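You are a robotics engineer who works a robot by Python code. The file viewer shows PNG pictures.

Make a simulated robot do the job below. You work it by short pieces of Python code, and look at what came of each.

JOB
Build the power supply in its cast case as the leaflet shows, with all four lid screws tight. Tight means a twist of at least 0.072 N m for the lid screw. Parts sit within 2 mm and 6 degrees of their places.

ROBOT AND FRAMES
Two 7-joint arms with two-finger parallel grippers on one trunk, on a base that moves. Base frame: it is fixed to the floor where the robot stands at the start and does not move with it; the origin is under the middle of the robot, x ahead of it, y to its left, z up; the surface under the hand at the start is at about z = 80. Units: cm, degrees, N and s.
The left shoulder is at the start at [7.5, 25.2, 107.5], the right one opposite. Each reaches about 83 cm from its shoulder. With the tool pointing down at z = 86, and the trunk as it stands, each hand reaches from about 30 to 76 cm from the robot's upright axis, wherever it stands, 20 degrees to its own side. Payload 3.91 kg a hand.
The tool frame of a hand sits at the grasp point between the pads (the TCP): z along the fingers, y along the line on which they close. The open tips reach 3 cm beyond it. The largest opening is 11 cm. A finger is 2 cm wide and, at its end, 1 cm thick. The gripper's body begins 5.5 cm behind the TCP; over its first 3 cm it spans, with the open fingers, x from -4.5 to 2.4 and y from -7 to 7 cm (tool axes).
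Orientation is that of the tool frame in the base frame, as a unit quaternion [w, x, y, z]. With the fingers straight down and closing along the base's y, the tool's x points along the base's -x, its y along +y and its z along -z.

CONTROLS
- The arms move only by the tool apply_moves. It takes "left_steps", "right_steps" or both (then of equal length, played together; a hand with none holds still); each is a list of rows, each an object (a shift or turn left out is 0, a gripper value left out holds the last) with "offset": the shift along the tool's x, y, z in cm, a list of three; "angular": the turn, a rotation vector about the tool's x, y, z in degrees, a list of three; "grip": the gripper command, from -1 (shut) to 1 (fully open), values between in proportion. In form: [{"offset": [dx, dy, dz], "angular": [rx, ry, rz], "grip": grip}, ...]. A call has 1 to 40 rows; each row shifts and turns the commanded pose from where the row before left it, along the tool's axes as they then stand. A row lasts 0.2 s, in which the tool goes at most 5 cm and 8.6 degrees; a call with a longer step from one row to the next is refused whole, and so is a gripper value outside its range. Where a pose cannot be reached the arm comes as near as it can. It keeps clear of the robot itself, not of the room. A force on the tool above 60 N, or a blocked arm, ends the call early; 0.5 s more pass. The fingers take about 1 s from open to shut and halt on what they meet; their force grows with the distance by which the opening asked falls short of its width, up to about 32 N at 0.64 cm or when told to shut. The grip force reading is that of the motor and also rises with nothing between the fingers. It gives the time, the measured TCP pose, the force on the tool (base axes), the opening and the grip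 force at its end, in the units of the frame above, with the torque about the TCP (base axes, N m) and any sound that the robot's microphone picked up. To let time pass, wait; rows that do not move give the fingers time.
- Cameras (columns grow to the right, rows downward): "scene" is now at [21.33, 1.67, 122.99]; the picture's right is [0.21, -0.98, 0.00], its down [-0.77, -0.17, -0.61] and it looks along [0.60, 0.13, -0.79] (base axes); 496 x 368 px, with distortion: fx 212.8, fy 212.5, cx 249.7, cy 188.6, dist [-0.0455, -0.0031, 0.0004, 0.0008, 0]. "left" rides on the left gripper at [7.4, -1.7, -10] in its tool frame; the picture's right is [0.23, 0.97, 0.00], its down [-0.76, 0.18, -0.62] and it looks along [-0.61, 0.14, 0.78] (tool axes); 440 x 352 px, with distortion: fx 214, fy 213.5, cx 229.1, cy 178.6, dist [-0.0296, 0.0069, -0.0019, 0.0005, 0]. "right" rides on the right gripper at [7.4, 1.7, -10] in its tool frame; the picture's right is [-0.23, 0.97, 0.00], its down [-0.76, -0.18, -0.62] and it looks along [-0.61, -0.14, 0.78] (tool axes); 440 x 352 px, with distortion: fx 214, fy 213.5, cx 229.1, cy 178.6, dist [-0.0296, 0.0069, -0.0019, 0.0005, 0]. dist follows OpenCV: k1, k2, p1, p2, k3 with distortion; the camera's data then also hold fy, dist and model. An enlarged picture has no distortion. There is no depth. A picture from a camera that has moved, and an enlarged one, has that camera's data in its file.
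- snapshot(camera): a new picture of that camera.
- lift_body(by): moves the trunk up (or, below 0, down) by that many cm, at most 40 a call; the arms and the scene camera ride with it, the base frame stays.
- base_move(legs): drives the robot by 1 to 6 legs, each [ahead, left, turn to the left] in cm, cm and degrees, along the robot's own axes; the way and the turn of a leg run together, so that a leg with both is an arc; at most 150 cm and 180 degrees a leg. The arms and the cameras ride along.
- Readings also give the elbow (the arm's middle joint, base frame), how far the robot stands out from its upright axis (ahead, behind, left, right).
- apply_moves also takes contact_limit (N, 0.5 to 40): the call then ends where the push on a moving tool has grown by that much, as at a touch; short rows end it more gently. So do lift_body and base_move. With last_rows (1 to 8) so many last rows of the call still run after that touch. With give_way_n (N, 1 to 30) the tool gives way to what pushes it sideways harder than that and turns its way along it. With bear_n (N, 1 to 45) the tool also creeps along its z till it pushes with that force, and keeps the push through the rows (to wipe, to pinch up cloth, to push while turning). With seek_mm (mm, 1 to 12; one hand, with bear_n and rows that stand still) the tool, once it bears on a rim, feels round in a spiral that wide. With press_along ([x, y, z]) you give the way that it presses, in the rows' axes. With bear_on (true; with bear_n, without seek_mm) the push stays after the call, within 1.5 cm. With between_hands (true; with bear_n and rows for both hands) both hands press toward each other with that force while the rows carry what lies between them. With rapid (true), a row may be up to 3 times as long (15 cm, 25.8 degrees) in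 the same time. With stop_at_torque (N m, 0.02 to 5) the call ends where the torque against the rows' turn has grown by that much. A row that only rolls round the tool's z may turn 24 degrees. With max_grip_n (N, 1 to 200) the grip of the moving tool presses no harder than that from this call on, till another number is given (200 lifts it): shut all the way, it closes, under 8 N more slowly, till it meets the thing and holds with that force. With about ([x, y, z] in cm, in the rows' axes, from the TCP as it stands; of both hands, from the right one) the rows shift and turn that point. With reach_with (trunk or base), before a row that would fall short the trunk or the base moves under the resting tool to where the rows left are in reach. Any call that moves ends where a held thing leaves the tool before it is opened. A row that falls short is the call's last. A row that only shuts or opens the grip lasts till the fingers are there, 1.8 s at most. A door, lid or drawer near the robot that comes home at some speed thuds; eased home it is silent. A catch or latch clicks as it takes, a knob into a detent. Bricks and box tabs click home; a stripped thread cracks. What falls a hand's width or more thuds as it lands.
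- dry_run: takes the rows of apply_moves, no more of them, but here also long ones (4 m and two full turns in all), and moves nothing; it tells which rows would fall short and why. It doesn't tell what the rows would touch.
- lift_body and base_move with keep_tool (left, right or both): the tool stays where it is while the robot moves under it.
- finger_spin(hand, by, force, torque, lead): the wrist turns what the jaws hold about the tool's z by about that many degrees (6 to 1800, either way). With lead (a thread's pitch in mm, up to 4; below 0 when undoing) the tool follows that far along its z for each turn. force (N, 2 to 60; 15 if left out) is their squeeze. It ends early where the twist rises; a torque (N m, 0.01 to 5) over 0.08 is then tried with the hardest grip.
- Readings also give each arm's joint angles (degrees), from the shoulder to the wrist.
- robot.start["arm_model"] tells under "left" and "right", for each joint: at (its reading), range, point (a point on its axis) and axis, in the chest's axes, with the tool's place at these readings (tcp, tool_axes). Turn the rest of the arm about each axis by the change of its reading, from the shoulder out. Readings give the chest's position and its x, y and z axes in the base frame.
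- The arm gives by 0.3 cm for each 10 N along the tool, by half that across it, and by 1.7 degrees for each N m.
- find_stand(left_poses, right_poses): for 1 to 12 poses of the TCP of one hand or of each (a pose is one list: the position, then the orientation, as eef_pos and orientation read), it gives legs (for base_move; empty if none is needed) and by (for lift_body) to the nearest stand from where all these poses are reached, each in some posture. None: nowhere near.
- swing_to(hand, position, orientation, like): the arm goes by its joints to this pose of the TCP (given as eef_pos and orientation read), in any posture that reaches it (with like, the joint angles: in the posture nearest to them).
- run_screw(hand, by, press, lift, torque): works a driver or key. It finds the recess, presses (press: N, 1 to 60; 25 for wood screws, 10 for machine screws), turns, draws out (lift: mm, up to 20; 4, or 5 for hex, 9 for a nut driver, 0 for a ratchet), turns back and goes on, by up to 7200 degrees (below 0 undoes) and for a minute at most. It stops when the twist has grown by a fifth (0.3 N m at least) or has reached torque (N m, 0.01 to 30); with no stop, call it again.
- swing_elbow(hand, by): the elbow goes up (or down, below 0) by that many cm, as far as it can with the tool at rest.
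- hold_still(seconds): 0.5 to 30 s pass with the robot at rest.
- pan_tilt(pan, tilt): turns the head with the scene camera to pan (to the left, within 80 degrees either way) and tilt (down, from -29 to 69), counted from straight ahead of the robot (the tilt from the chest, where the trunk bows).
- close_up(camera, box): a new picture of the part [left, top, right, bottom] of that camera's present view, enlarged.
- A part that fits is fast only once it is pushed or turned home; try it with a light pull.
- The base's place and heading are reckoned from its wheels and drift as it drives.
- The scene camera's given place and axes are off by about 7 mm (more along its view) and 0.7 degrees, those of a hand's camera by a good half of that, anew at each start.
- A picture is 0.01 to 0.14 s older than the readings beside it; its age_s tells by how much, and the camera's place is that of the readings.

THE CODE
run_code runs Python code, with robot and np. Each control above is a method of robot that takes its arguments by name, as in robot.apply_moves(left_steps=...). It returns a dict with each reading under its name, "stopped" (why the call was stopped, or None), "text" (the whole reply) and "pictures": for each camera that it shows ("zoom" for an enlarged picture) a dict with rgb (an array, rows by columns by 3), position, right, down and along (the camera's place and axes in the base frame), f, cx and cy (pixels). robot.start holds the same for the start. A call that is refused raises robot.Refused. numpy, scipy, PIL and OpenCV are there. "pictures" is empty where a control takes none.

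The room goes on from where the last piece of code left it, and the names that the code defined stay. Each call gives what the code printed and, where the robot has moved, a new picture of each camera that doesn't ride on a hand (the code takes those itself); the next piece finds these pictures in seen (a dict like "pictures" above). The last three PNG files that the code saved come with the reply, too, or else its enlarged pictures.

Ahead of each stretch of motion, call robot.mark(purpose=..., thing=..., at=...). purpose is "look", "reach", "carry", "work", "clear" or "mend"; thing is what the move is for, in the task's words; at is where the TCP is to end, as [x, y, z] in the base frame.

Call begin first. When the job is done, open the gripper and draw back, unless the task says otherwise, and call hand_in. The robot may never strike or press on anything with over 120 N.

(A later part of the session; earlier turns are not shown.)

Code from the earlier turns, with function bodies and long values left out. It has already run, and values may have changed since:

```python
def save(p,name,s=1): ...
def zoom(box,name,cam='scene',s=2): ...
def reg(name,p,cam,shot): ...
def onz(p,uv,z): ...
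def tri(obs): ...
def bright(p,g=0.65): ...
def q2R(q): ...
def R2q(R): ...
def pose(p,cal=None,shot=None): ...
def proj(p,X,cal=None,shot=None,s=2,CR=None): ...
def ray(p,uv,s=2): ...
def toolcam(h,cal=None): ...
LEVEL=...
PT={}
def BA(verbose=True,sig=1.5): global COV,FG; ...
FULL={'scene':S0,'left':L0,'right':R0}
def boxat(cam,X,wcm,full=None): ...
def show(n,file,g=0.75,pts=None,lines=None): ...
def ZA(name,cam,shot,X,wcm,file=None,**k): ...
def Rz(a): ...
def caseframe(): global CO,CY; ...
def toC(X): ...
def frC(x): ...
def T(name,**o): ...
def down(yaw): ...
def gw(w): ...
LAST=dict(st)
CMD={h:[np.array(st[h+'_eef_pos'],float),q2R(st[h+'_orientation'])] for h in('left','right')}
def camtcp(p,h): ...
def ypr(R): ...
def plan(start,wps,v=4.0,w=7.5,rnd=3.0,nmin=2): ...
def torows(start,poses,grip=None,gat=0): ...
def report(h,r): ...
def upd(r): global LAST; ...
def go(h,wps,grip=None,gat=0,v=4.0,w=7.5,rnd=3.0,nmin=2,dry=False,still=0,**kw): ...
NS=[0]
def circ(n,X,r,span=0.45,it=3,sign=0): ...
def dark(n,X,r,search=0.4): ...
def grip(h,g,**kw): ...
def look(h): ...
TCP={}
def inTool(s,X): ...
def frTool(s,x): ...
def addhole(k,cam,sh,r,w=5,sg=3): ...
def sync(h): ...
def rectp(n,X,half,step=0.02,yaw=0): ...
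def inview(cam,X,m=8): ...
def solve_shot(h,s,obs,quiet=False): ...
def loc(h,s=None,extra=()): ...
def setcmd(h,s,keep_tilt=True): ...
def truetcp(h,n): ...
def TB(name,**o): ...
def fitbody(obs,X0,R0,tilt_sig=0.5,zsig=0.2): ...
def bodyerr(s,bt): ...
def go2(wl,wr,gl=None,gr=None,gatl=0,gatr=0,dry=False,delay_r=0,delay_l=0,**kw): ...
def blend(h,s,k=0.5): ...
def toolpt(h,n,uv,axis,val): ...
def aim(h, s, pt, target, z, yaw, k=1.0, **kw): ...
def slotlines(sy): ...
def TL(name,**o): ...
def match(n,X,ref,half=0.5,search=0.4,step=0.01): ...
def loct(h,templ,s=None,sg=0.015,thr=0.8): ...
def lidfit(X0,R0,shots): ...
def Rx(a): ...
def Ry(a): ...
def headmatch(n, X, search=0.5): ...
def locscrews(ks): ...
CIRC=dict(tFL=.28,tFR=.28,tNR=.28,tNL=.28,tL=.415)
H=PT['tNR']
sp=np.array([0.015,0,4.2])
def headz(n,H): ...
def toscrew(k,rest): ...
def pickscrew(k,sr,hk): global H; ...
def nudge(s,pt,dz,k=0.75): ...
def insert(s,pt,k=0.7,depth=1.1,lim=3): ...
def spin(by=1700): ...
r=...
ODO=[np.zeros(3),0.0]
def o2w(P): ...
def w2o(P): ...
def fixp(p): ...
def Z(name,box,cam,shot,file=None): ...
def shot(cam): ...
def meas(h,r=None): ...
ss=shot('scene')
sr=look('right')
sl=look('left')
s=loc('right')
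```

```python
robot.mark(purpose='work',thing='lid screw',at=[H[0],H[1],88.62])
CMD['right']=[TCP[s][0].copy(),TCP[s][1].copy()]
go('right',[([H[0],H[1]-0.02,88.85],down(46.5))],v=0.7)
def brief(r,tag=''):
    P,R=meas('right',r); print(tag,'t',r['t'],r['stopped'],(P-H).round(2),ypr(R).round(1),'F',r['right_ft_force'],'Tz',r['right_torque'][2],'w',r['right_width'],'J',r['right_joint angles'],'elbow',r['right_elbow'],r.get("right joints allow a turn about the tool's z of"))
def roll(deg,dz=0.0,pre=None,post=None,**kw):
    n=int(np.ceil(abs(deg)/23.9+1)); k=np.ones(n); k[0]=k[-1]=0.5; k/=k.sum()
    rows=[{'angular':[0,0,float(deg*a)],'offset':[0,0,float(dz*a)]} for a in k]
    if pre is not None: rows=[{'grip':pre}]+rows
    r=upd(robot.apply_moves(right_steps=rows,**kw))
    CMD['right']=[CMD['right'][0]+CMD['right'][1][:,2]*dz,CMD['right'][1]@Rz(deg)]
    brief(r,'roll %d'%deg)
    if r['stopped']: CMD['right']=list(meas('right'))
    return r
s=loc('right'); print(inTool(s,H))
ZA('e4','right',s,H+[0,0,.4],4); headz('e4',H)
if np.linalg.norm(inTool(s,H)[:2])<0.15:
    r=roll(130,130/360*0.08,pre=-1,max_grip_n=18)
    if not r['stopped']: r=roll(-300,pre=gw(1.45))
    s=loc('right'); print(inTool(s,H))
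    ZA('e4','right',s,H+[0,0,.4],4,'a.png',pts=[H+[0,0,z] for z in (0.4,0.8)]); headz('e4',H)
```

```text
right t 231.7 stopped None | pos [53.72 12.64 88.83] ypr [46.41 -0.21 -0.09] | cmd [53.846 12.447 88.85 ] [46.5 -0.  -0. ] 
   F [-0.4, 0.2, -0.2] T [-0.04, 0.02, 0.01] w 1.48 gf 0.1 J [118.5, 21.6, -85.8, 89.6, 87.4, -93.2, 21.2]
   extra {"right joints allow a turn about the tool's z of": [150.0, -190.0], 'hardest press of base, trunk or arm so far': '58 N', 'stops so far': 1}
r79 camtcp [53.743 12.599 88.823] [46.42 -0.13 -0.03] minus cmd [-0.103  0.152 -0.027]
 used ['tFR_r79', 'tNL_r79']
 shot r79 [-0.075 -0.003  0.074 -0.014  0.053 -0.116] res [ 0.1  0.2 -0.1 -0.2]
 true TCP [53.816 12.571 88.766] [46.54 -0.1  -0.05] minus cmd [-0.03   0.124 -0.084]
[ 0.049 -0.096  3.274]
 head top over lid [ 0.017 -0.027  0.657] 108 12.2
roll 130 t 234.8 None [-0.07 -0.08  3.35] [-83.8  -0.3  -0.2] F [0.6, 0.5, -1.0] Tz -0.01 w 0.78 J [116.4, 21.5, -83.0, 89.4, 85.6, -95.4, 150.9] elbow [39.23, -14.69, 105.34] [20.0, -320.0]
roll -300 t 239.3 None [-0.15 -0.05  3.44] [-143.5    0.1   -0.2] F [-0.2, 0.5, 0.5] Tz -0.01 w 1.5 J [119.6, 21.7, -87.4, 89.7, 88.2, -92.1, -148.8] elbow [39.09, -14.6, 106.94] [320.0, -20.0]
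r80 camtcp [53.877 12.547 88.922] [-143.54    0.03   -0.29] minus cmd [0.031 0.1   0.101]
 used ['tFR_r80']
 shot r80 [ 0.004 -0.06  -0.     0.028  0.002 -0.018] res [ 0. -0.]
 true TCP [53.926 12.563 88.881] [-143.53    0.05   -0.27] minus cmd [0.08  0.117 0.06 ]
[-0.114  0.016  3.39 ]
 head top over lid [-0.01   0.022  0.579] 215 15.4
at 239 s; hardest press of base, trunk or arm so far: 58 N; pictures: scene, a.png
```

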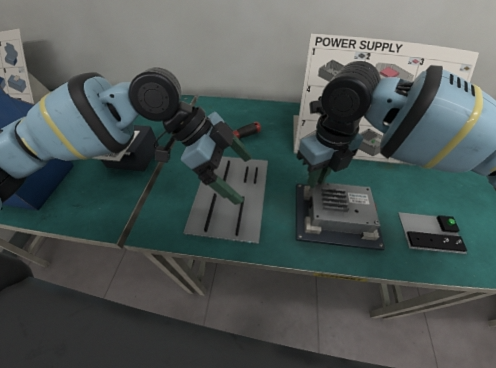

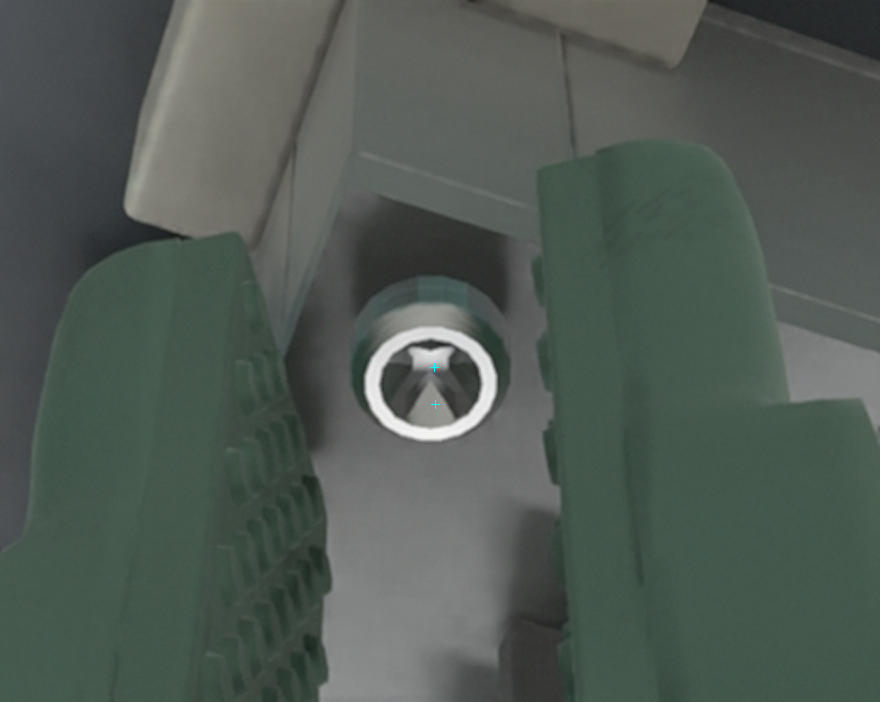

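```python
def rollrows(deg,dz=0.0):
    n=int(np.ceil(abs(deg)/23.9+1)); k=np.ones(n); k[0]=k[-1]=0.5; k/=k.sum()
    return [{'angular':[0,0,float(deg*a)],'offset':[0,0,float(dz*a)]} for a in k]
def stroke(fwd,back,shut=True,lead=0.08):
    dz=fwd/360*lead
    rows=([{'grip':-1}] if shut else [])+rollrows(fwd,dz)+[{'grip':gw(1.45)}]+(rollrows(-back) if back else [])
    r=upd(robot.apply_moves(right_steps=rows,max_grip_n=18))
    CMD['right']=[CMD['right'][0]+CMD['right'][1][:,2]*dz,CMD['right'][1]@Rz(fwd-back)]
    brief(r,'stroke')
    if r['stopped']: CMD['right']=list(meas('right'))
    assert not r['stopped'] and r['right_joint angles'][1]>0 and np.linalg.norm(r['right_ft_force'])<5
for f,b in ((300,300),(300,300),(300,220),(220,0)): stroke(f,b)
s=loc('right'); print(inTool(s,H))
ZA('e4','right',s,H+[0,0,.4],4,'a.png',pts=[H+[0,0,z] for z in (0.4,0.8)]); headz('e4',H)
sl=look('left'); ZA('e5','left',sl,H+[0,0,1],6,'b.png')
```

```text
stroke t 246.1 None [-0.09 -0.02  3.22] [-143.4   -0.3    0. ] F [0.7, -0.3, -0.2] Tz -0.02 w 1.5 J [119.7, 21.8, -87.4, 89.6, 88.6, -92.1, -149.0] elbow [39.23, -14.85, 106.81] [320.0, -20.0]
stroke t 253.2 None [-0.03  0.14  3.1 ] [-143.4    0.1   -0.2] F [0.2, -0.6, -0.6] Tz 0.0 w 1.51 J [119.3, 21.7, -87.5, 89.7, 88.0, -92.0, -148.8] elbow [39.35, -14.84, 106.66] [320.0, -20.0]
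stroke t 259.4 None [ 0.03 -0.09  3.05] [136.6  -0.2   0.1] F [-0.7, -0.1, 1.7] Tz 0.02 w 1.5 J [118.6, 21.7, -86.6, 89.4, 87.6, -92.4, -69.2] elbow [39.38, -14.83, 106.58] [240.0, -100.0]
stroke t 262.8 None [-0.05  0.05  3.14] [-84.2  -0.2  -0. ] F [-0.9, -0.2, 3.0] Tz 0.01 w 1.5 J [116.0, 21.6, -82.8, 89.7, 85.1, -95.2, 151.5] elbow [39.34, -14.6, 105.08] [20.0, -320.0]
r81 camtcp [53.837 12.522 88.508] [-84.09  -0.11  -0.12] minus cmd [-0.009  0.075 -0.065]
 used ['tNL_r81']
 shot r81 [ 0.005  0.087  0.007 -0.036  0.004 -0.018] res [0.  0.1]
 true TCP [53.832 12.443 88.561] [-84.07  -0.12  -0.16] minus cmd [-0.014 -0.004 -0.011]
[0.03  0.024 3.069]
 head top over lid [ 0.331 -0.024  1.7  ] 69 5.8
l82 camtcp [48.877 29.915 92.026] [-86.9   -0.14 -35.16] minus cmd [-0.123 -0.085  0.026]
at 263 s; hardest press of base, trunk or arm so far: 58 N; pictures: scene, a.png, b.png
```

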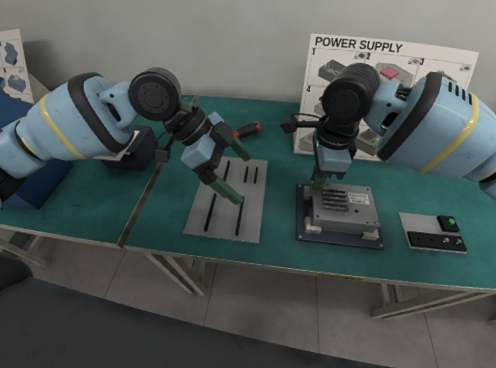

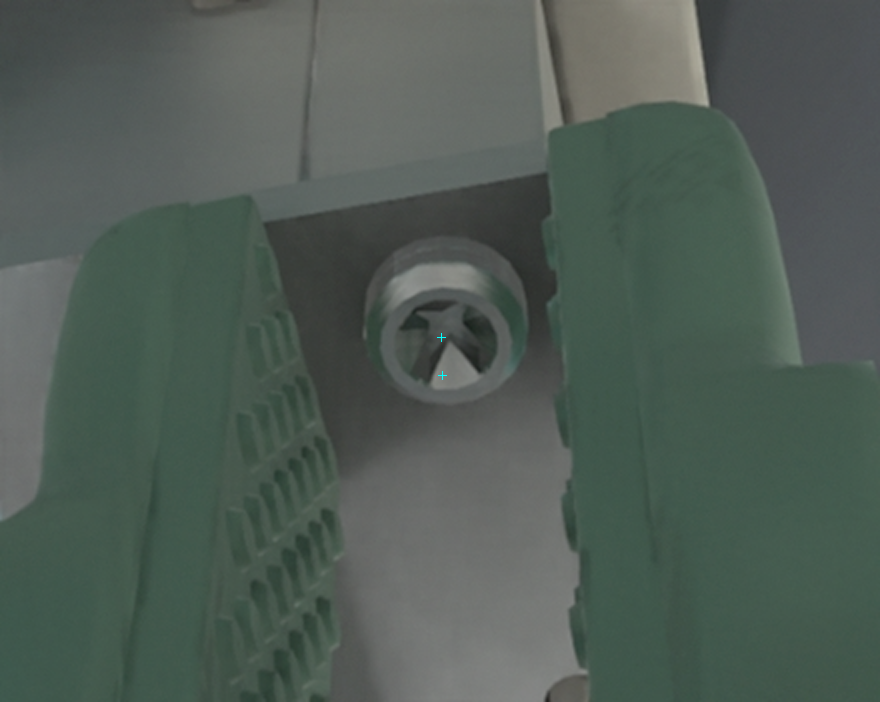

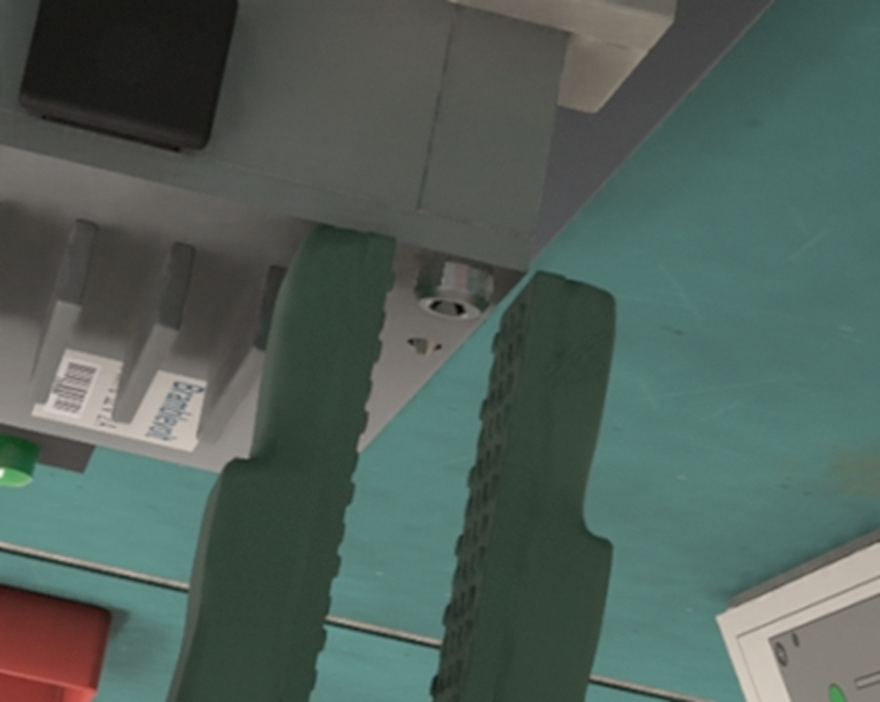

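```python
blend('right',s,0.5)
def toscrew(k,rest):
    S=PT[k]; p0=CMD['right'][0]
    robot.mark(purpose='clear',thing='lid screw',at=[p0[0],p0[1],91.5])
    robot.mark(purpose='reach',thing='lid screw',at=[S[0],S[1],84.42])
    go('right',[([p0[0],p0[1],91.8],CMD['right'][1]),([S[0],S[1],91],down(3.8)),([S[0],S[1],85.15],down(3.8))],grip=gw(2.1),gat=3,rnd=1.5,still=1)
    sr=locscrews([k]+rest); print(inTool(sr,S)); show(k+'_'+sr,'a.png',pts=[S]); return sr
sr=toscrew('s3',['s4'])
S=PT['s3']; blend('right',sr,0.6)
go('right',[([S[0],S[1],84.42],down(3.8))],v=0.4)
sr=locscrews(['s3','s4']); print(inTool(sr,S)); show('s3_'+sr,'b.png',pts=[S,frTool(sr,[0,0,2.65])])
```

```text
right t 266.6 stopped None | pos [ 47.07 -17.63  85.22] ypr [ 3.67 -0.11 -0.12] | cmd [ 47.027 -17.596  85.15 ] [3.8 0.  0. ] 
   F [1.2, 0.0, -0.3] T [-0.01, -0.01, -0.02] w 2.1 gf 0.0 J [108.8, 69.0, -80.9, 109.7, 84.9, -89.2, 36.5]
   extra {"right joints allow a turn about the tool's z of": [130.0, -200.0], 'hardest press of base, trunk or arm so far': '58 N', 'stops so far': 1}
r83 camtcp [ 47.079 -17.55   85.246] [ 3.63  0.03 -0.11] minus cmd [0.052 0.046 0.096]
s3 [0.07 0.08 0.  ] 188.54543 6.86505
s4 [0.06 0.03 0.  ] 147.22142 36.602436
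 shot r83 [-0.08  -0.043 -0.006  0.018 -0.032 -0.005] res [-0.1 -0. ]
 true TCP [ 47.024 -17.629  85.222] [ 3.62  0.01 -0.13] minus cmd [-0.002 -0.033  0.072]
[-0.004  0.041  3.465]
right t 267.9 stopped None | pos [ 47.08 -17.57  84.51] ypr [ 4.13 -0.11 -0.12] | cmd [ 47.027 -17.596  84.42 ] [3.8 0.  0. ] 
   F [-0.1, 0.0, -0.4] T [0.0, 0.0, 0.02] w 2.1 gf 0.0 J [108.0, 68.9, -81.2, 109.6, 84.3, -88.3, 36.1]
   extra {"right joints allow a turn about the tool's z of": [130.0, -200.0], 'hardest press of base, trunk or arm so far': '58 N', 'stops so far': 1}
r84 camtcp [ 47.128 -17.636  84.514] [ 4.16  0.02 -0.08] minus cmd [ 0.101 -0.039  0.094]
s3 [ 0.15 -0.03  0.  ] 164.98616 7.9192705
s4 [ 0.16 -0.08  0.  ] 151.76173 17.12939
 shot r84 [ 0.006 -0.118 -0.015  0.043  0.002  0.   ] res [ 0.  -0.1]
 true TCP [ 47.021 -17.612  84.446] [ 4.16 -0.02 -0.07] minus cmd [-0.005 -0.016  0.026]
[-0.008  0.019  2.689]
at 268 s; hardest press of base, trunk or arm so far: 58 N; pictures: scene, a.png, b.png
```

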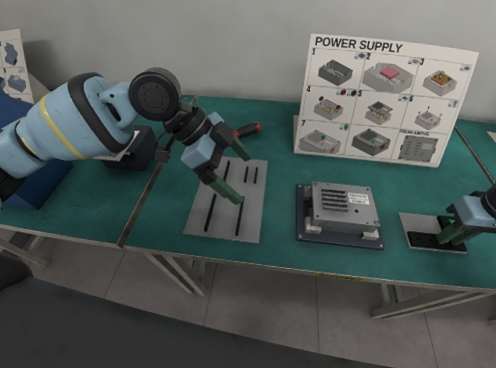

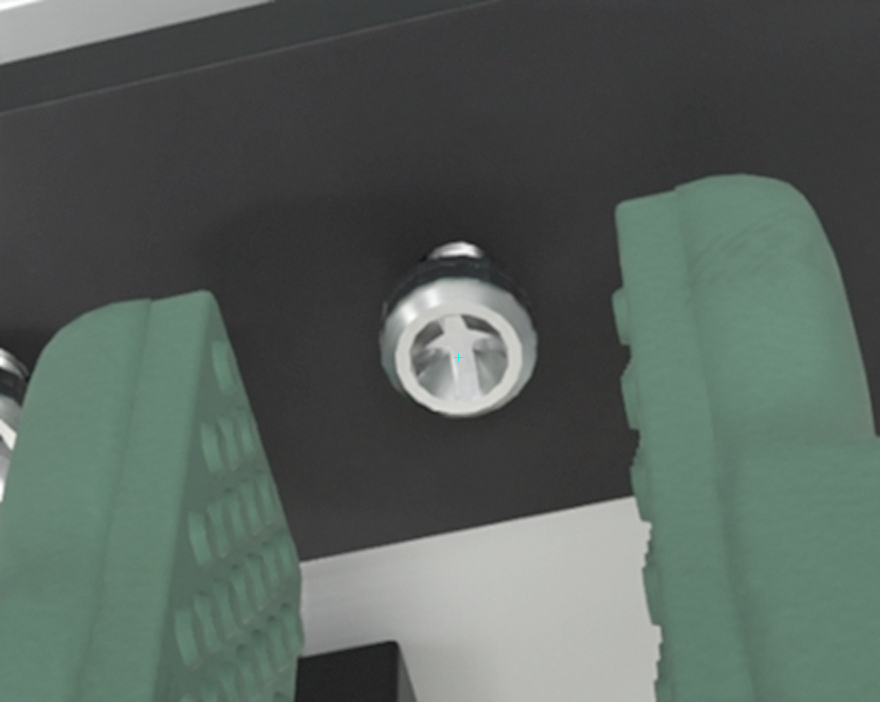

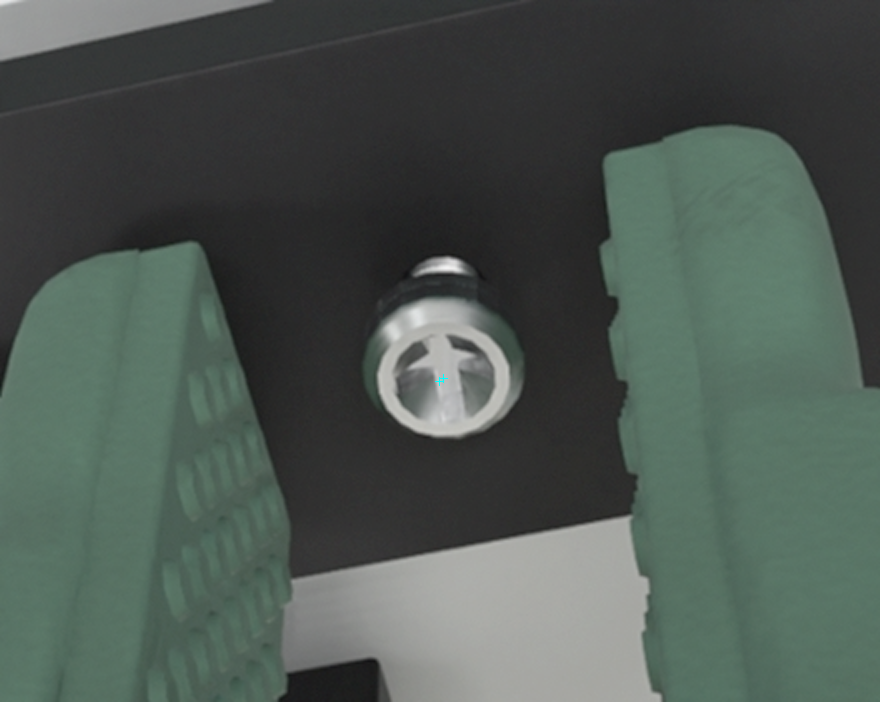

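```python
solve_shot('scene','s75',[(k+'_s75',np.array(circ(k+'_s75',dark(k+'_s75',PT[k],r_),r_,sign=1)[0]),PT[k],0.012) for k,r_ in CIRC.items()])
STEMPL={'fFL':'o1','fNL':'o1','tL':'tL_s75'}
def carryscrew(hk):
    global H
    grip('right',-1,max_grip_n=15)
    H=PT[hk]; p0=CMD['right'][0]
    assert 0.72<LAST['right_width']<1.0
    robot.mark(purpose='carry',thing='lid screw',at=[H[0],H[1],88.95])
    d=(H-p0)[:2]; d=2*d/np.linalg.norm(d)
    go('right',[([p0[0],p0[1],86.5],down(3.8)),([p0[0]+d[0],p0[1]+d[1],92],down(3.8)),([H[0],H[1],92],down(3.8)),([H[0],H[1],90.3],down(3.8))],v=3.5,rnd=1.5,still=1)
    s=loc('right'); print('err',frTool(s,sp)-H)
    P=[frTool(s,[0,0,2.65]),frTool(s,sp),H]
    ZA('e4','right',s,frTool(s,[0,0,3.6]),4,'a.png',pts=P)
    ss=loct('scene',STEMPL); ZA('e6','scene',ss,H+[0,0,1],6,'c.png',pts=P)
    sl=look('left'); ZA('e5','left',sl,H+[0,0,1],6,'b.png',pts=P)
    return s
s=carryscrew('tNL')
```

```text
shot s75 [ 0.03  -0.     0.006  0.     0.021 -0.07 ] res [ 0.1  0.1  0.1  0.3 -0.1 -0.4]
right t 269.0 stopped None | pos [ 47.08 -17.55  84.5 ] ypr [ 4.13 -0.11 -0.12] | cmd [ 47.027 -17.596  84.42 ] [3.8 0.  0. ] 
   F [0.1, 0.1, 0.3] T [0.04, 0.01, -0.01] w 0.84 gf 23.4 J [108.0, 68.9, -81.2, 109.6, 84.3, -88.3, 36.1]
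   extra {'left_mean force': [0.0, 0.15, -0.24], 'right_mean force': [0.08, -0.11, -0.13], "right joints allow a turn about the tool's z of": [130.0, -200.0], 'hardest press of base, trunk or arm so far': '58 N', 'stops so far': 1}
right t 272.2 stopped None | pos [45.06 11.87 90.42] ypr [ 4.13 -0.11 -0.12] | cmd [45.251 11.864 90.3  ] [3.8 0.  0. ] 
   F [-0.5, -0.4, 0.2] T [-0.01, 0.0, 0.0] w 0.83 gf 23.0 J [117.8, 27.7, -82.8, 110.8, 89.0, -96.4, 78.5]
   extra {"right joints allow a turn about the tool's z of": [90.0, -250.0], 'hardest press of base, trunk or arm so far': '58 N', 'stops so far': 1}
r85 camtcp [45.075 11.968 90.284] [ 4.16 -0.06 -0.06] minus cmd [-0.176  0.104 -0.016]
 used ['tFR_r85', 'tL_r85', 'fNL_r85']
 shot r85 [-0.123 -0.003 -0.042 -0.015  0.016 -0.055] res [ 0.7  0.3 -0.9 -0.5  0.3  0.7]
 true TCP [45.03  11.854 90.317] [ 4.22 -0.05 -0.08] minus cmd [-0.22  -0.01   0.017]
err [-0.238 -0.017  0.625]
 used ['fFL_s86', 'fNL_s86', 'tL_s86']
 shot s86 [ 0.009 -0.046 -0.117 -0.015 -0.013  0.024] res [-0.8  0.3 -0.1 -0.8  1.   0.4]
l87 camtcp [48.886 29.914 92.027] [-86.91  -0.14 -35.16] minus cmd [-0.114 -0.086  0.027]
at 272 s; hardest press of base, trunk or arm so far: 58 N; pictures: scene, a.png, c.png, b.png
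```

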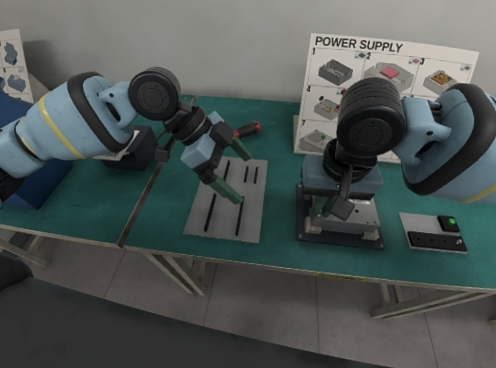

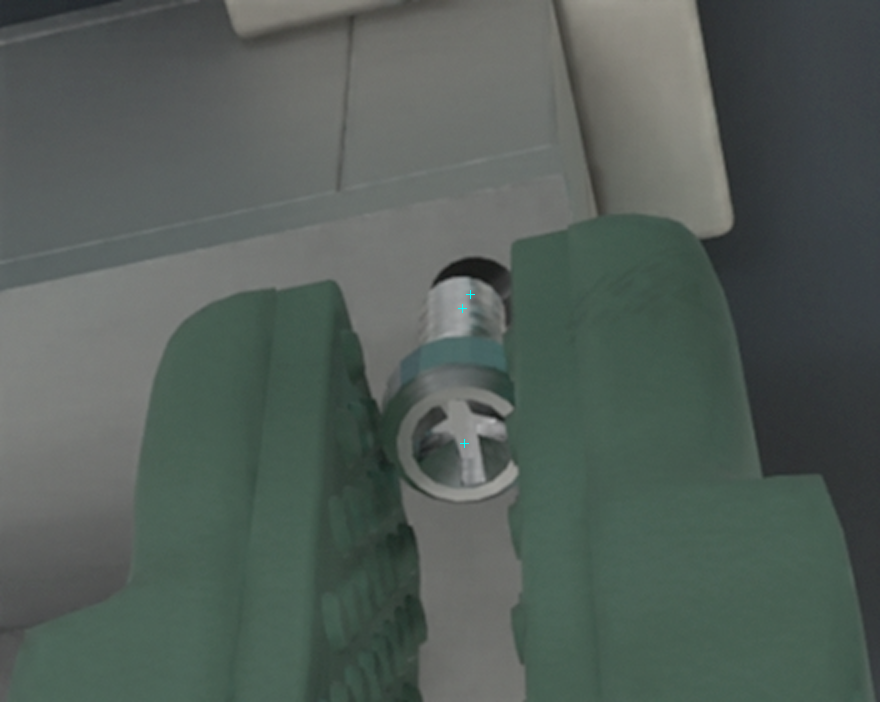

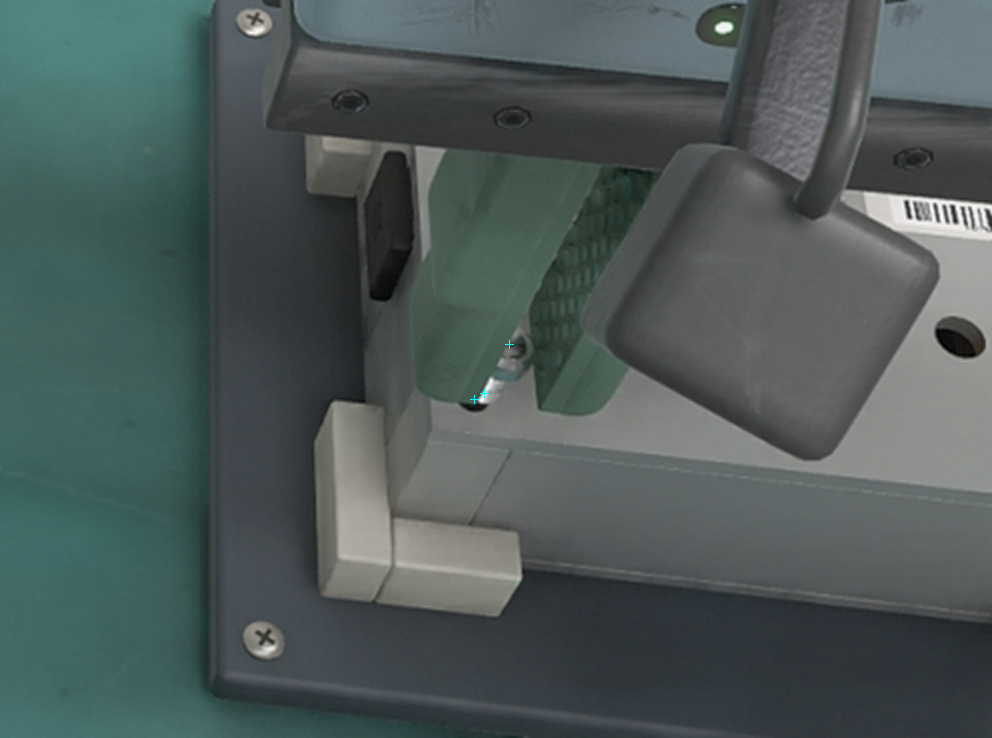

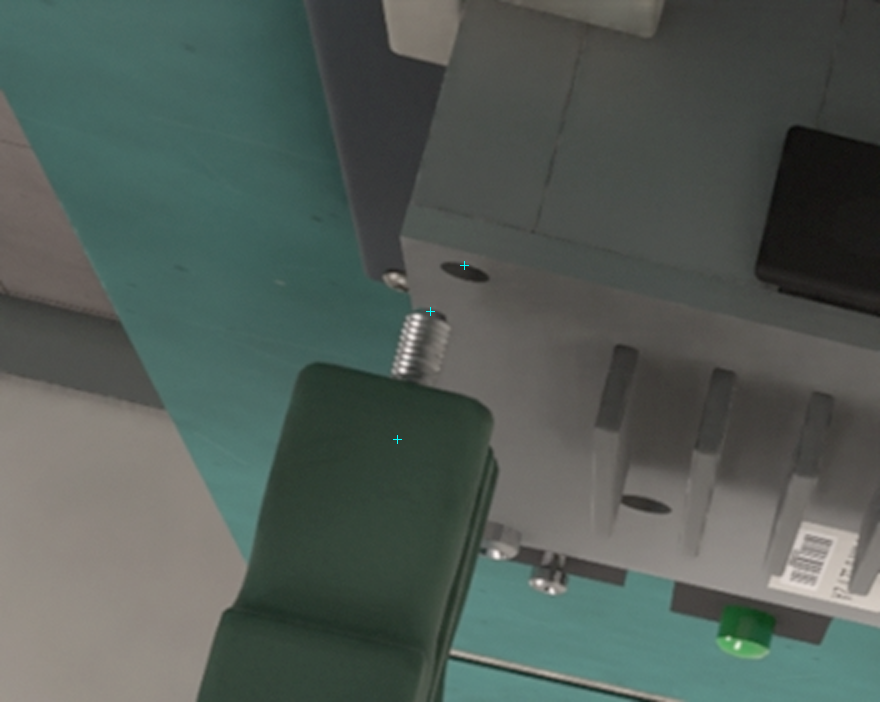

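```python
CIRC.pop('tNL')
def setin(s):
    s,e=nudge(s,sp,0.3,k=0.7)
    if np.linalg.norm(e[:2])>0.095: s,e=nudge(s,sp,0.15,k=0.75)
    if np.linalg.norm(e[:2])<=0.095: s,e=insert(s,sp)
    ZA('e4','right',s,frTool(s,[0,0,3.6]),4,'a.png',pts=[frTool(s,[0,0,2.65]),H])
    sl=look('left'); ZA('e5','left',sl,H+[0,0,1],6,'b.png')
    return s,e
s,e=setin(s)
```

```text
right t 273.3 stopped None | pos [45.32 11.71 90.02] ypr [ 4.13 -0.11 -0.12] | cmd [45.197 11.866 89.992] [ 4.22 -0.05 -0.08] 
   F [-0.4, 0.1, -0.3] T [-0.01, 0.0, 0.02] w 0.83 gf 24.0 J [117.5, 27.7, -83.0, 110.3, 88.6, -96.1, 78.0]
   extra {"right joints allow a turn about the tool's z of": [90.0, -250.0], 'hardest press of base, trunk or arm so far': '58 N', 'stops so far': 1}
r88 camtcp [45.349 11.836 89.92 ] [ 4.09 -0.02 -0.13] minus cmd [ 0.152 -0.03  -0.072]
 used ['tFR_r88', 'tL_r88', 'fNL_r88']
 shot r88 [-0.063  0.03  -0.07  -0.008  0.05  -0.06 ] res [ 0.8  0.2 -1.  -0.3  0.5  0.5]
 true TCP [45.323 11.788 89.995] [ 4.17 -0.01 -0.13] minus cmd [ 0.125 -0.078  0.003]
err [ 0.056 -0.087  0.303]
right t 274.0 stopped None | pos [45.25 11.85 89.93] ypr [ 4.13 -0.11 -0.12] | cmd [45.281 11.853 89.842] [ 4.17 -0.01 -0.13] 
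   F [0.5, 0.5, 0.1] T [0.01, -0.02, 0.04] w 0.83 gf 22.6 J [117.3, 27.5, -83.1, 110.3, 88.4, -96.0, 78.1]
   extra {"right joints allow a turn about the tool's z of": [90.0, -250.0], 'hardest press of base, trunk or arm so far': '58 N', 'stops so far': 1}
r89 camtcp [45.223 11.985 89.851] [ 4.24 -0.02 -0.13] minus cmd [-0.057  0.133  0.009]
 used ['tFR_r89', 'tL_r89', 'fNL_r89']
 shot r89 [-0.065  0.05   0.032 -0.011  0.028  0.007] res [ 0.5  0.  -0.8 -0.2  0.4  0.9]
 true TCP [45.275 11.917 89.858] [ 4.25 -0.   -0.11] minus cmd [-0.006  0.065  0.016]
err [0.009 0.044 0.166]
right t 276.4 stopped stopped in row 10 (right hand): the force on the tool changed by as much as was asked; the commanded pose now lies on the row's line, as far along as the tool got | pos [45.3  11.93 88.96] ypr [ 4.13 -0.11 -0.12] | cmd [45.268 11.886 88.592] [ 4.25 -0.   -0.11] 
   F [1.0, -0.6, 0.7] T [-0.02, 0.02, -0.01] w 0.83 gf 23.0 J [116.4, 27.6, -83.6, 110.3, 87.3, -95.4, 78.0]
   extra {"right joints allow a turn about the tool's z of": [90.0, -250.0], 'hardest press of base, trunk or arm so far': '58 N', 'stops so far': 1, 'stopped in row 10 (right hand)': "the force on the tool changed by as much as was asked; the commanded pose now lies on the row's line, as far along as the tool got"}
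r90 camtcp [45.191 12.013 88.887] [ 4.2   0.03 -0.11] minus cmd [-0.109  0.083 -0.073]
 used ['tL_r90', 'fNL_r90']
 shot r90 [-0.083  0.116  0.028 -0.061 -0.049  0.016] res [-0.1 -0.   0.   0.4]
 true TCP [45.295 11.903 88.945] [ 4.16  0.09 -0.15] minus cmd [-0.005 -0.027 -0.015]
err [ 0.036  0.027 -0.747]
l91 camtcp [48.887 29.925 92.016] [-86.9   -0.15 -35.16] minus cmd [-0.113 -0.075  0.016]
at 276 s; hardest press of base, trunk or arm so far: 58 N; pictures: scene, a.png, b.png
```

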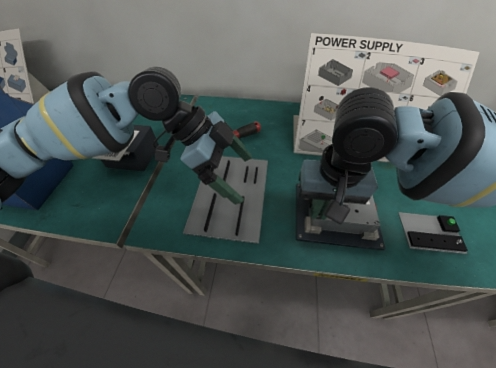

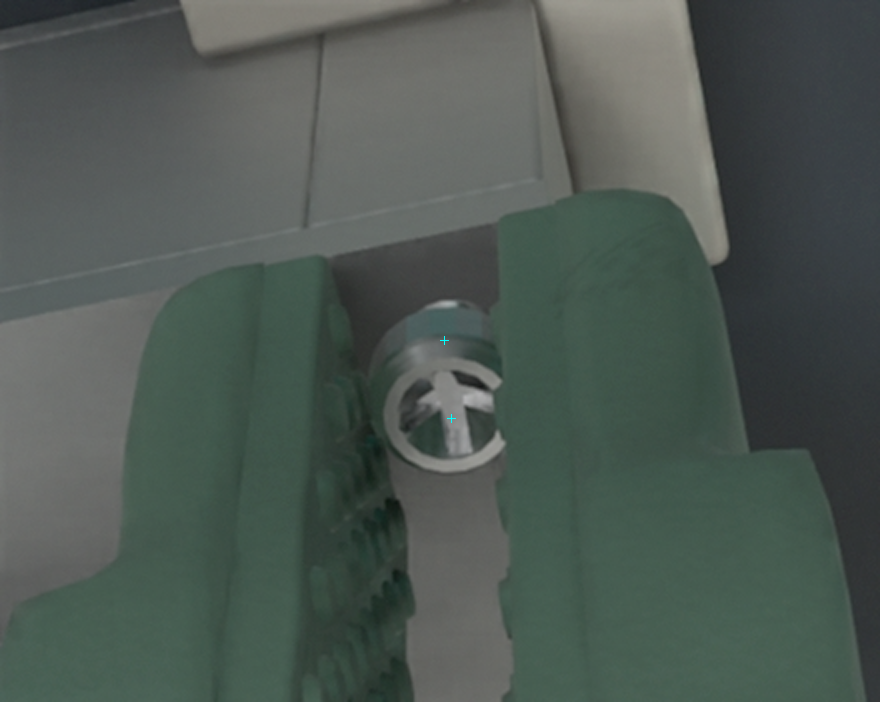

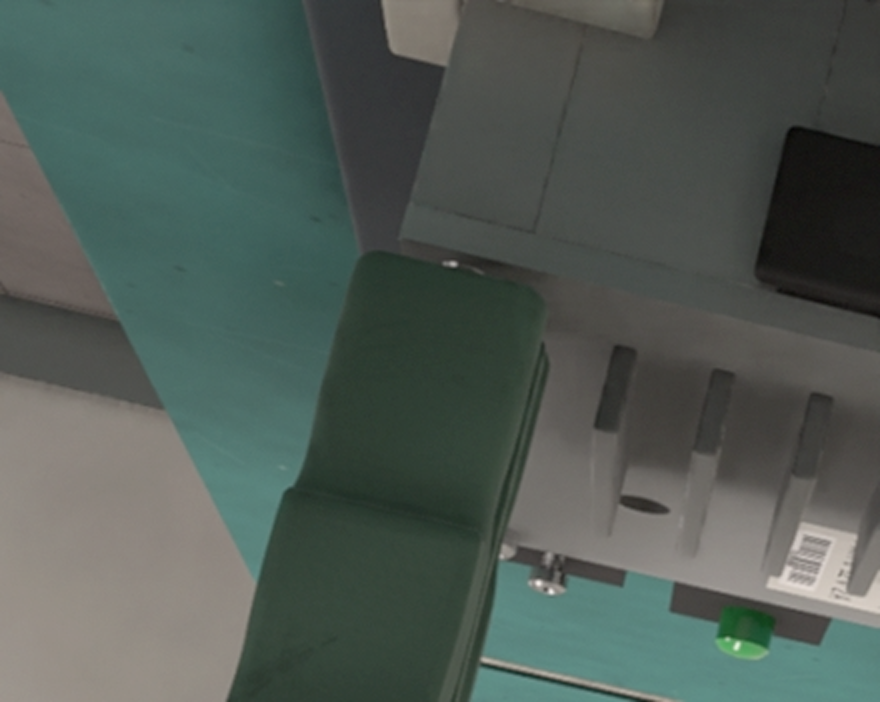

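```python
def rundown(s):
    CMD['right']=[TCP[s][0].copy(),TCP[s][1].copy()]
    robot.mark(purpose='work',thing='lid screw',at=[H[0],H[1],88.64])
    stroke(75,300,shut=False,lead=0.062)
    for i in range(5): stroke(300,300,lead=0.062)
    stroke(235,0,lead=0.062)
    s=loc('right'); print(inTool(s,H))
    ZA('e4','right',s,H+[0,0,.4],4,'a.png',pts=[H+[0,0,z] for z in (0.4,0.8)]); headz('e4',H)
    return s
s=rundown(s)
```

```text
stroke t 281.1 None [0.02 0.04 3.29] [-130.7    0.1   -0.2] F [0.4, -0.1, -0.2] Tz -0.01 w 1.41 J [118.6, 27.7, -86.2, 110.3, 88.4, -93.4, -147.0] elbow [38.13, -17.65, 106.22] [320.0, -20.0]
stroke t 288.1 None [0.04 0.07 3.52] [-131.     0.1   -0.2] F [-0.5, 0.6, 0.6] Tz 0.01 w 1.52 J [118.0, 27.6, -85.7, 110.3, 88.0, -93.9, -146.8] elbow [38.6, -18.03, 106.39] [320.0, -20.0]
stroke t 295.2 None [0.1  0.24 3.46] [-131.1    0.    -0.1] F [-0.5, 0.1, -0.3] Tz 0.01 w 1.45 J [117.5, 27.5, -85.2, 110.2, 87.7, -94.2, -146.7] elbow [38.18, -17.94, 105.78] [320.0, -20.0]
stroke t 302.0 None [-0.    0.01  3.45] [-130.7    0.1   -0.3] F [0.2, 0.3, -0.4] Tz 0.01 w 1.45 J [118.0, 27.8, -85.3, 110.5, 88.1, -94.2, -147.0] elbow [38.33, -17.81, 105.85] [320.0, -20.0]
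stroke t 309.1 None [ 0.03 -0.11  3.37] [-130.9    0.1   -0.2] F [-0.5, 0.0, -0.2] Tz -0.02 w 1.44 J [117.9, 27.8, -85.6, 110.4, 88.0, -93.8, -146.8] elbow [37.92, -18.08, 106.36] [320.0, -20.0]
stroke t 316.2 None [-0.01 -0.08  3.38] [-131.    -0.     0.1] F [0.1, 0.7, 0.3] Tz 0.03 w 1.45 J [117.7, 27.8, -85.3, 110.5, 88.1, -94.0, -146.8] elbow [38.25, -17.87, 105.96] [320.0, -20.0]
stroke t 318.5 stopped in row 7 (right hand): the held thing left the tool; the commanded pose is now the measured one [0.05 0.08 3.47] [121.2   0.1   0.1] F [-0.7, -0.5, 2.2] Tz -0.01 w 0.03 J [117.6, 27.8, -84.8, 110.4, 88.0, -94.3, -38.9] elbow [37.85, -17.93, 105.67] [210.0, -130.0]
Traceback (most recent call last):
  File "code80", line 11, in <module>
    s=rundown(s)
  File "code80", line 7, in rundown
    stroke(235,0,lead=0.062)
    ~~~~~~^^^^^^^^^^^^^^^^^^
  File "code76", line 12, in stroke
    assert not r['stopped'] and r['right_joint angles'][1]>0 and np.linalg.norm(r['right_ft_force'])<5
           ^^^^^^^^^^^^^^^^^^^^^^^^^^^^^^^^^^^^^^^^^^^^^^^^^^^^^^^^^^^^^^^^^^^^^^^^^^^^^^^^^^^^^^^^^^^
AssertionError
at 318 s; hardest press of base, trunk or arm so far: 58 N; pictures: scene
```

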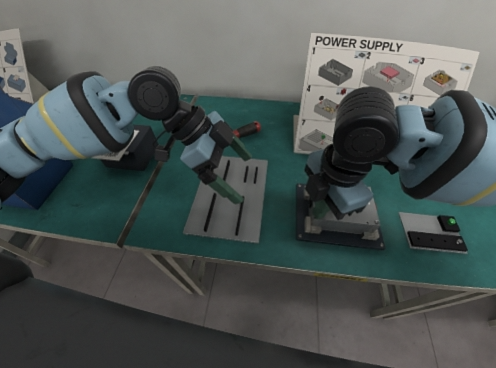

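```python
s=loc('right'); print(inTool(s,H) if s in TCP else None)
sl=look('left'); ZA('e5','left',sl,H+[0,0,1],6,'b.png',pts=[H,H+[0,0,.4],PT['tL']])
ss=loct('scene',STEMPL); ZA('e6','scene',ss,H+[0,0,1],6,'c.png',pts=[H,H+[0,0,.4]])
ZA('e4','right',s,H+[0,0,.4],4,'a.png',pts=[H+[0,0,z] for z in (0.4,0.8)])
```

```text
r92 camtcp [45.314 11.902 89.067] [121.1    0.03   0.14] minus cmd [ 0.014 -0.038  0.107]
 used []
[0.007 0.08  3.575]
l93 camtcp [48.867 29.915 92.037] [-86.9   -0.14 -35.16] minus cmd [-0.133 -0.085  0.037]
 used ['fFL_s94', 'fNL_s94']
 shot s94 [ 0.007 -0.006 -0.014  0.01  -0.007 -0.031] res [-0.1 -0.1  0.1  0.1]
at 318 s; hardest press of base, trunk or arm so far: 58 N; pictures: b.png, c.png, a.png
```

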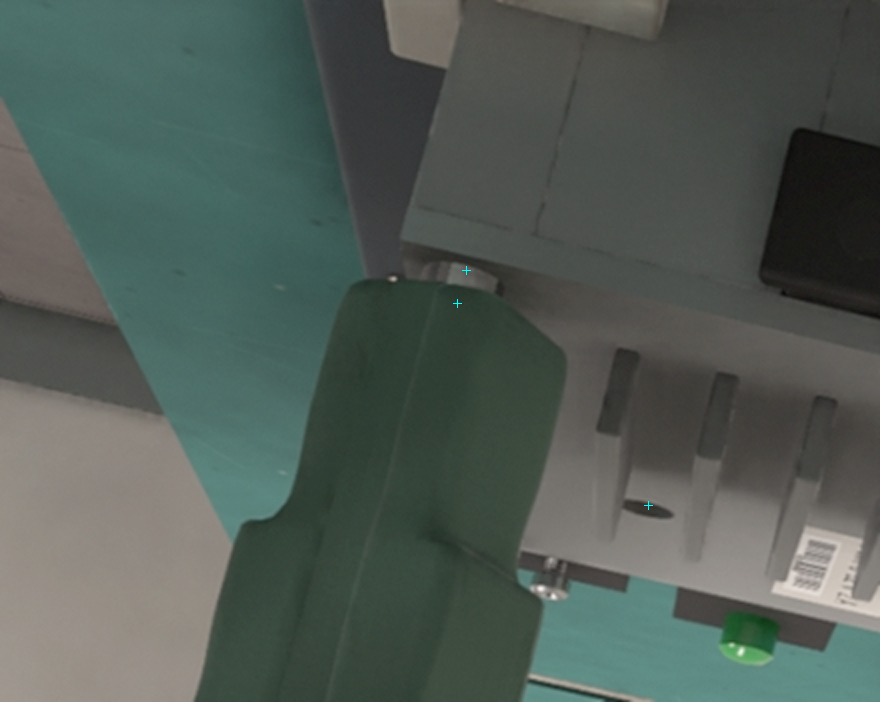

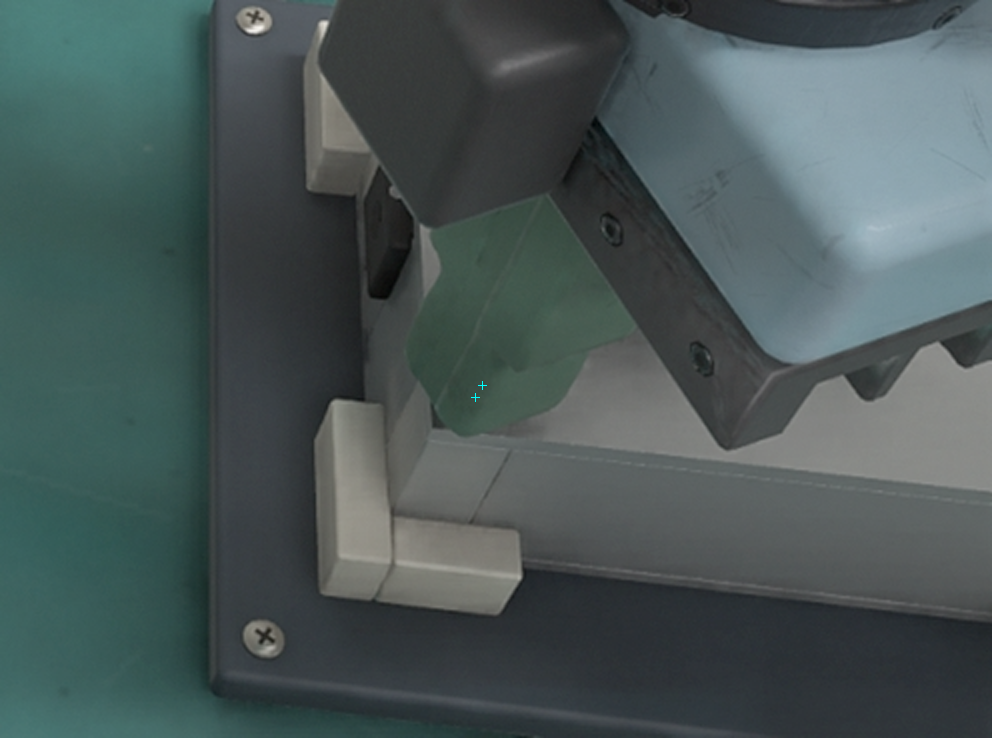

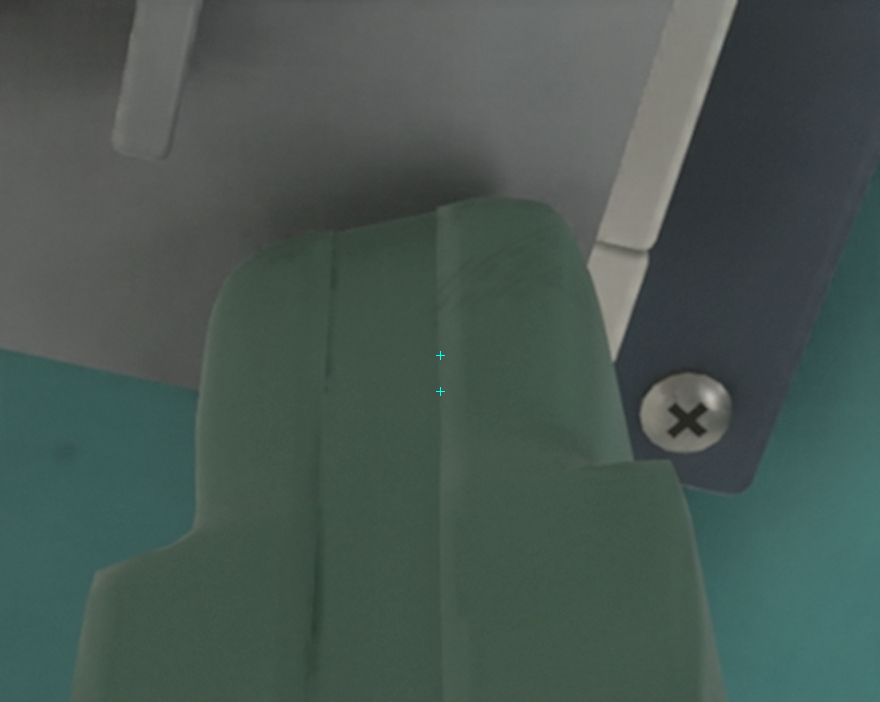

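```python
robot.mark(purpose='mend',thing='lid screw',at=[H[0],H[1],88.66])
grip('right',gw(1.45))
CMD['right']=list(meas('right'))
go('right',[(CMD['right'][0]+[-0.04,-0.03,-0.33],CMD['right'][1])],v=0.3)
s=look('right'); ZA('e4','right',s,H+[0,0,.4],4,'a.png',pts=[H+[0,0,z] for z in (0.4,0.8)]+[PT['fNL']]); print(inTool(s,H))
sl=look('left'); ZA('e5','left',sl,H+[0,0,1],6,'b.png',pts=[H,H+[0,0,.4],PT['tL']])
```

```text
right t 319.1 stopped None | pos [45.29 11.95 88.96] ypr [121.18   0.06   0.1 ] | cmd [45.3  11.94 88.96] [121.18   0.06   0.1 ] 
   F [-0.4, -0.5, -0.2] T [0.01, 0.0, -0.01] w 1.53 gf 0.0 J [117.6, 27.8, -84.8, 110.4, 88.0, -94.3, -38.8]
   extra {'left_mean force': [0.2, -0.05, -0.06], 'right_mean force': [0.15, -0.57, 1.12], "right joints allow a turn about the tool's z of": [210.0, -130.0], 'hardest press of base, trunk or arm so far': '58 N', 'stops so far': 1}
right t 319.8 stopped None | pos [45.32 11.77 88.7 ] ypr [121.18   0.06   0.1 ] | cmd [45.25 11.92 88.63] [121.18   0.06   0.1 ] 
   F [-0.4, -0.5, -0.6] T [-0.02, 0.0, -0.01] w 1.53 gf 0.0 J [117.4, 28.0, -84.9, 110.3, 87.7, -94.1, -39.1]
   extra {"right joints allow a turn about the tool's z of": [210.0, -130.0], 'hardest press of base, trunk or arm so far': '58 N', 'stops so far': 1}
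r95 camtcp [45.368 11.837 88.659] [121.09   0.11   0.11] minus cmd [ 0.118 -0.083  0.029]
[-0.082  0.095  3.167]
l96 camtcp [48.887 29.915 92.026] [-86.9   -0.14 -35.16] minus cmd [-0.113 -0.085  0.026]
at 320 s; hardest press of base, trunk or arm so far: 58 N; pictures: scene, a.png, b.png
```

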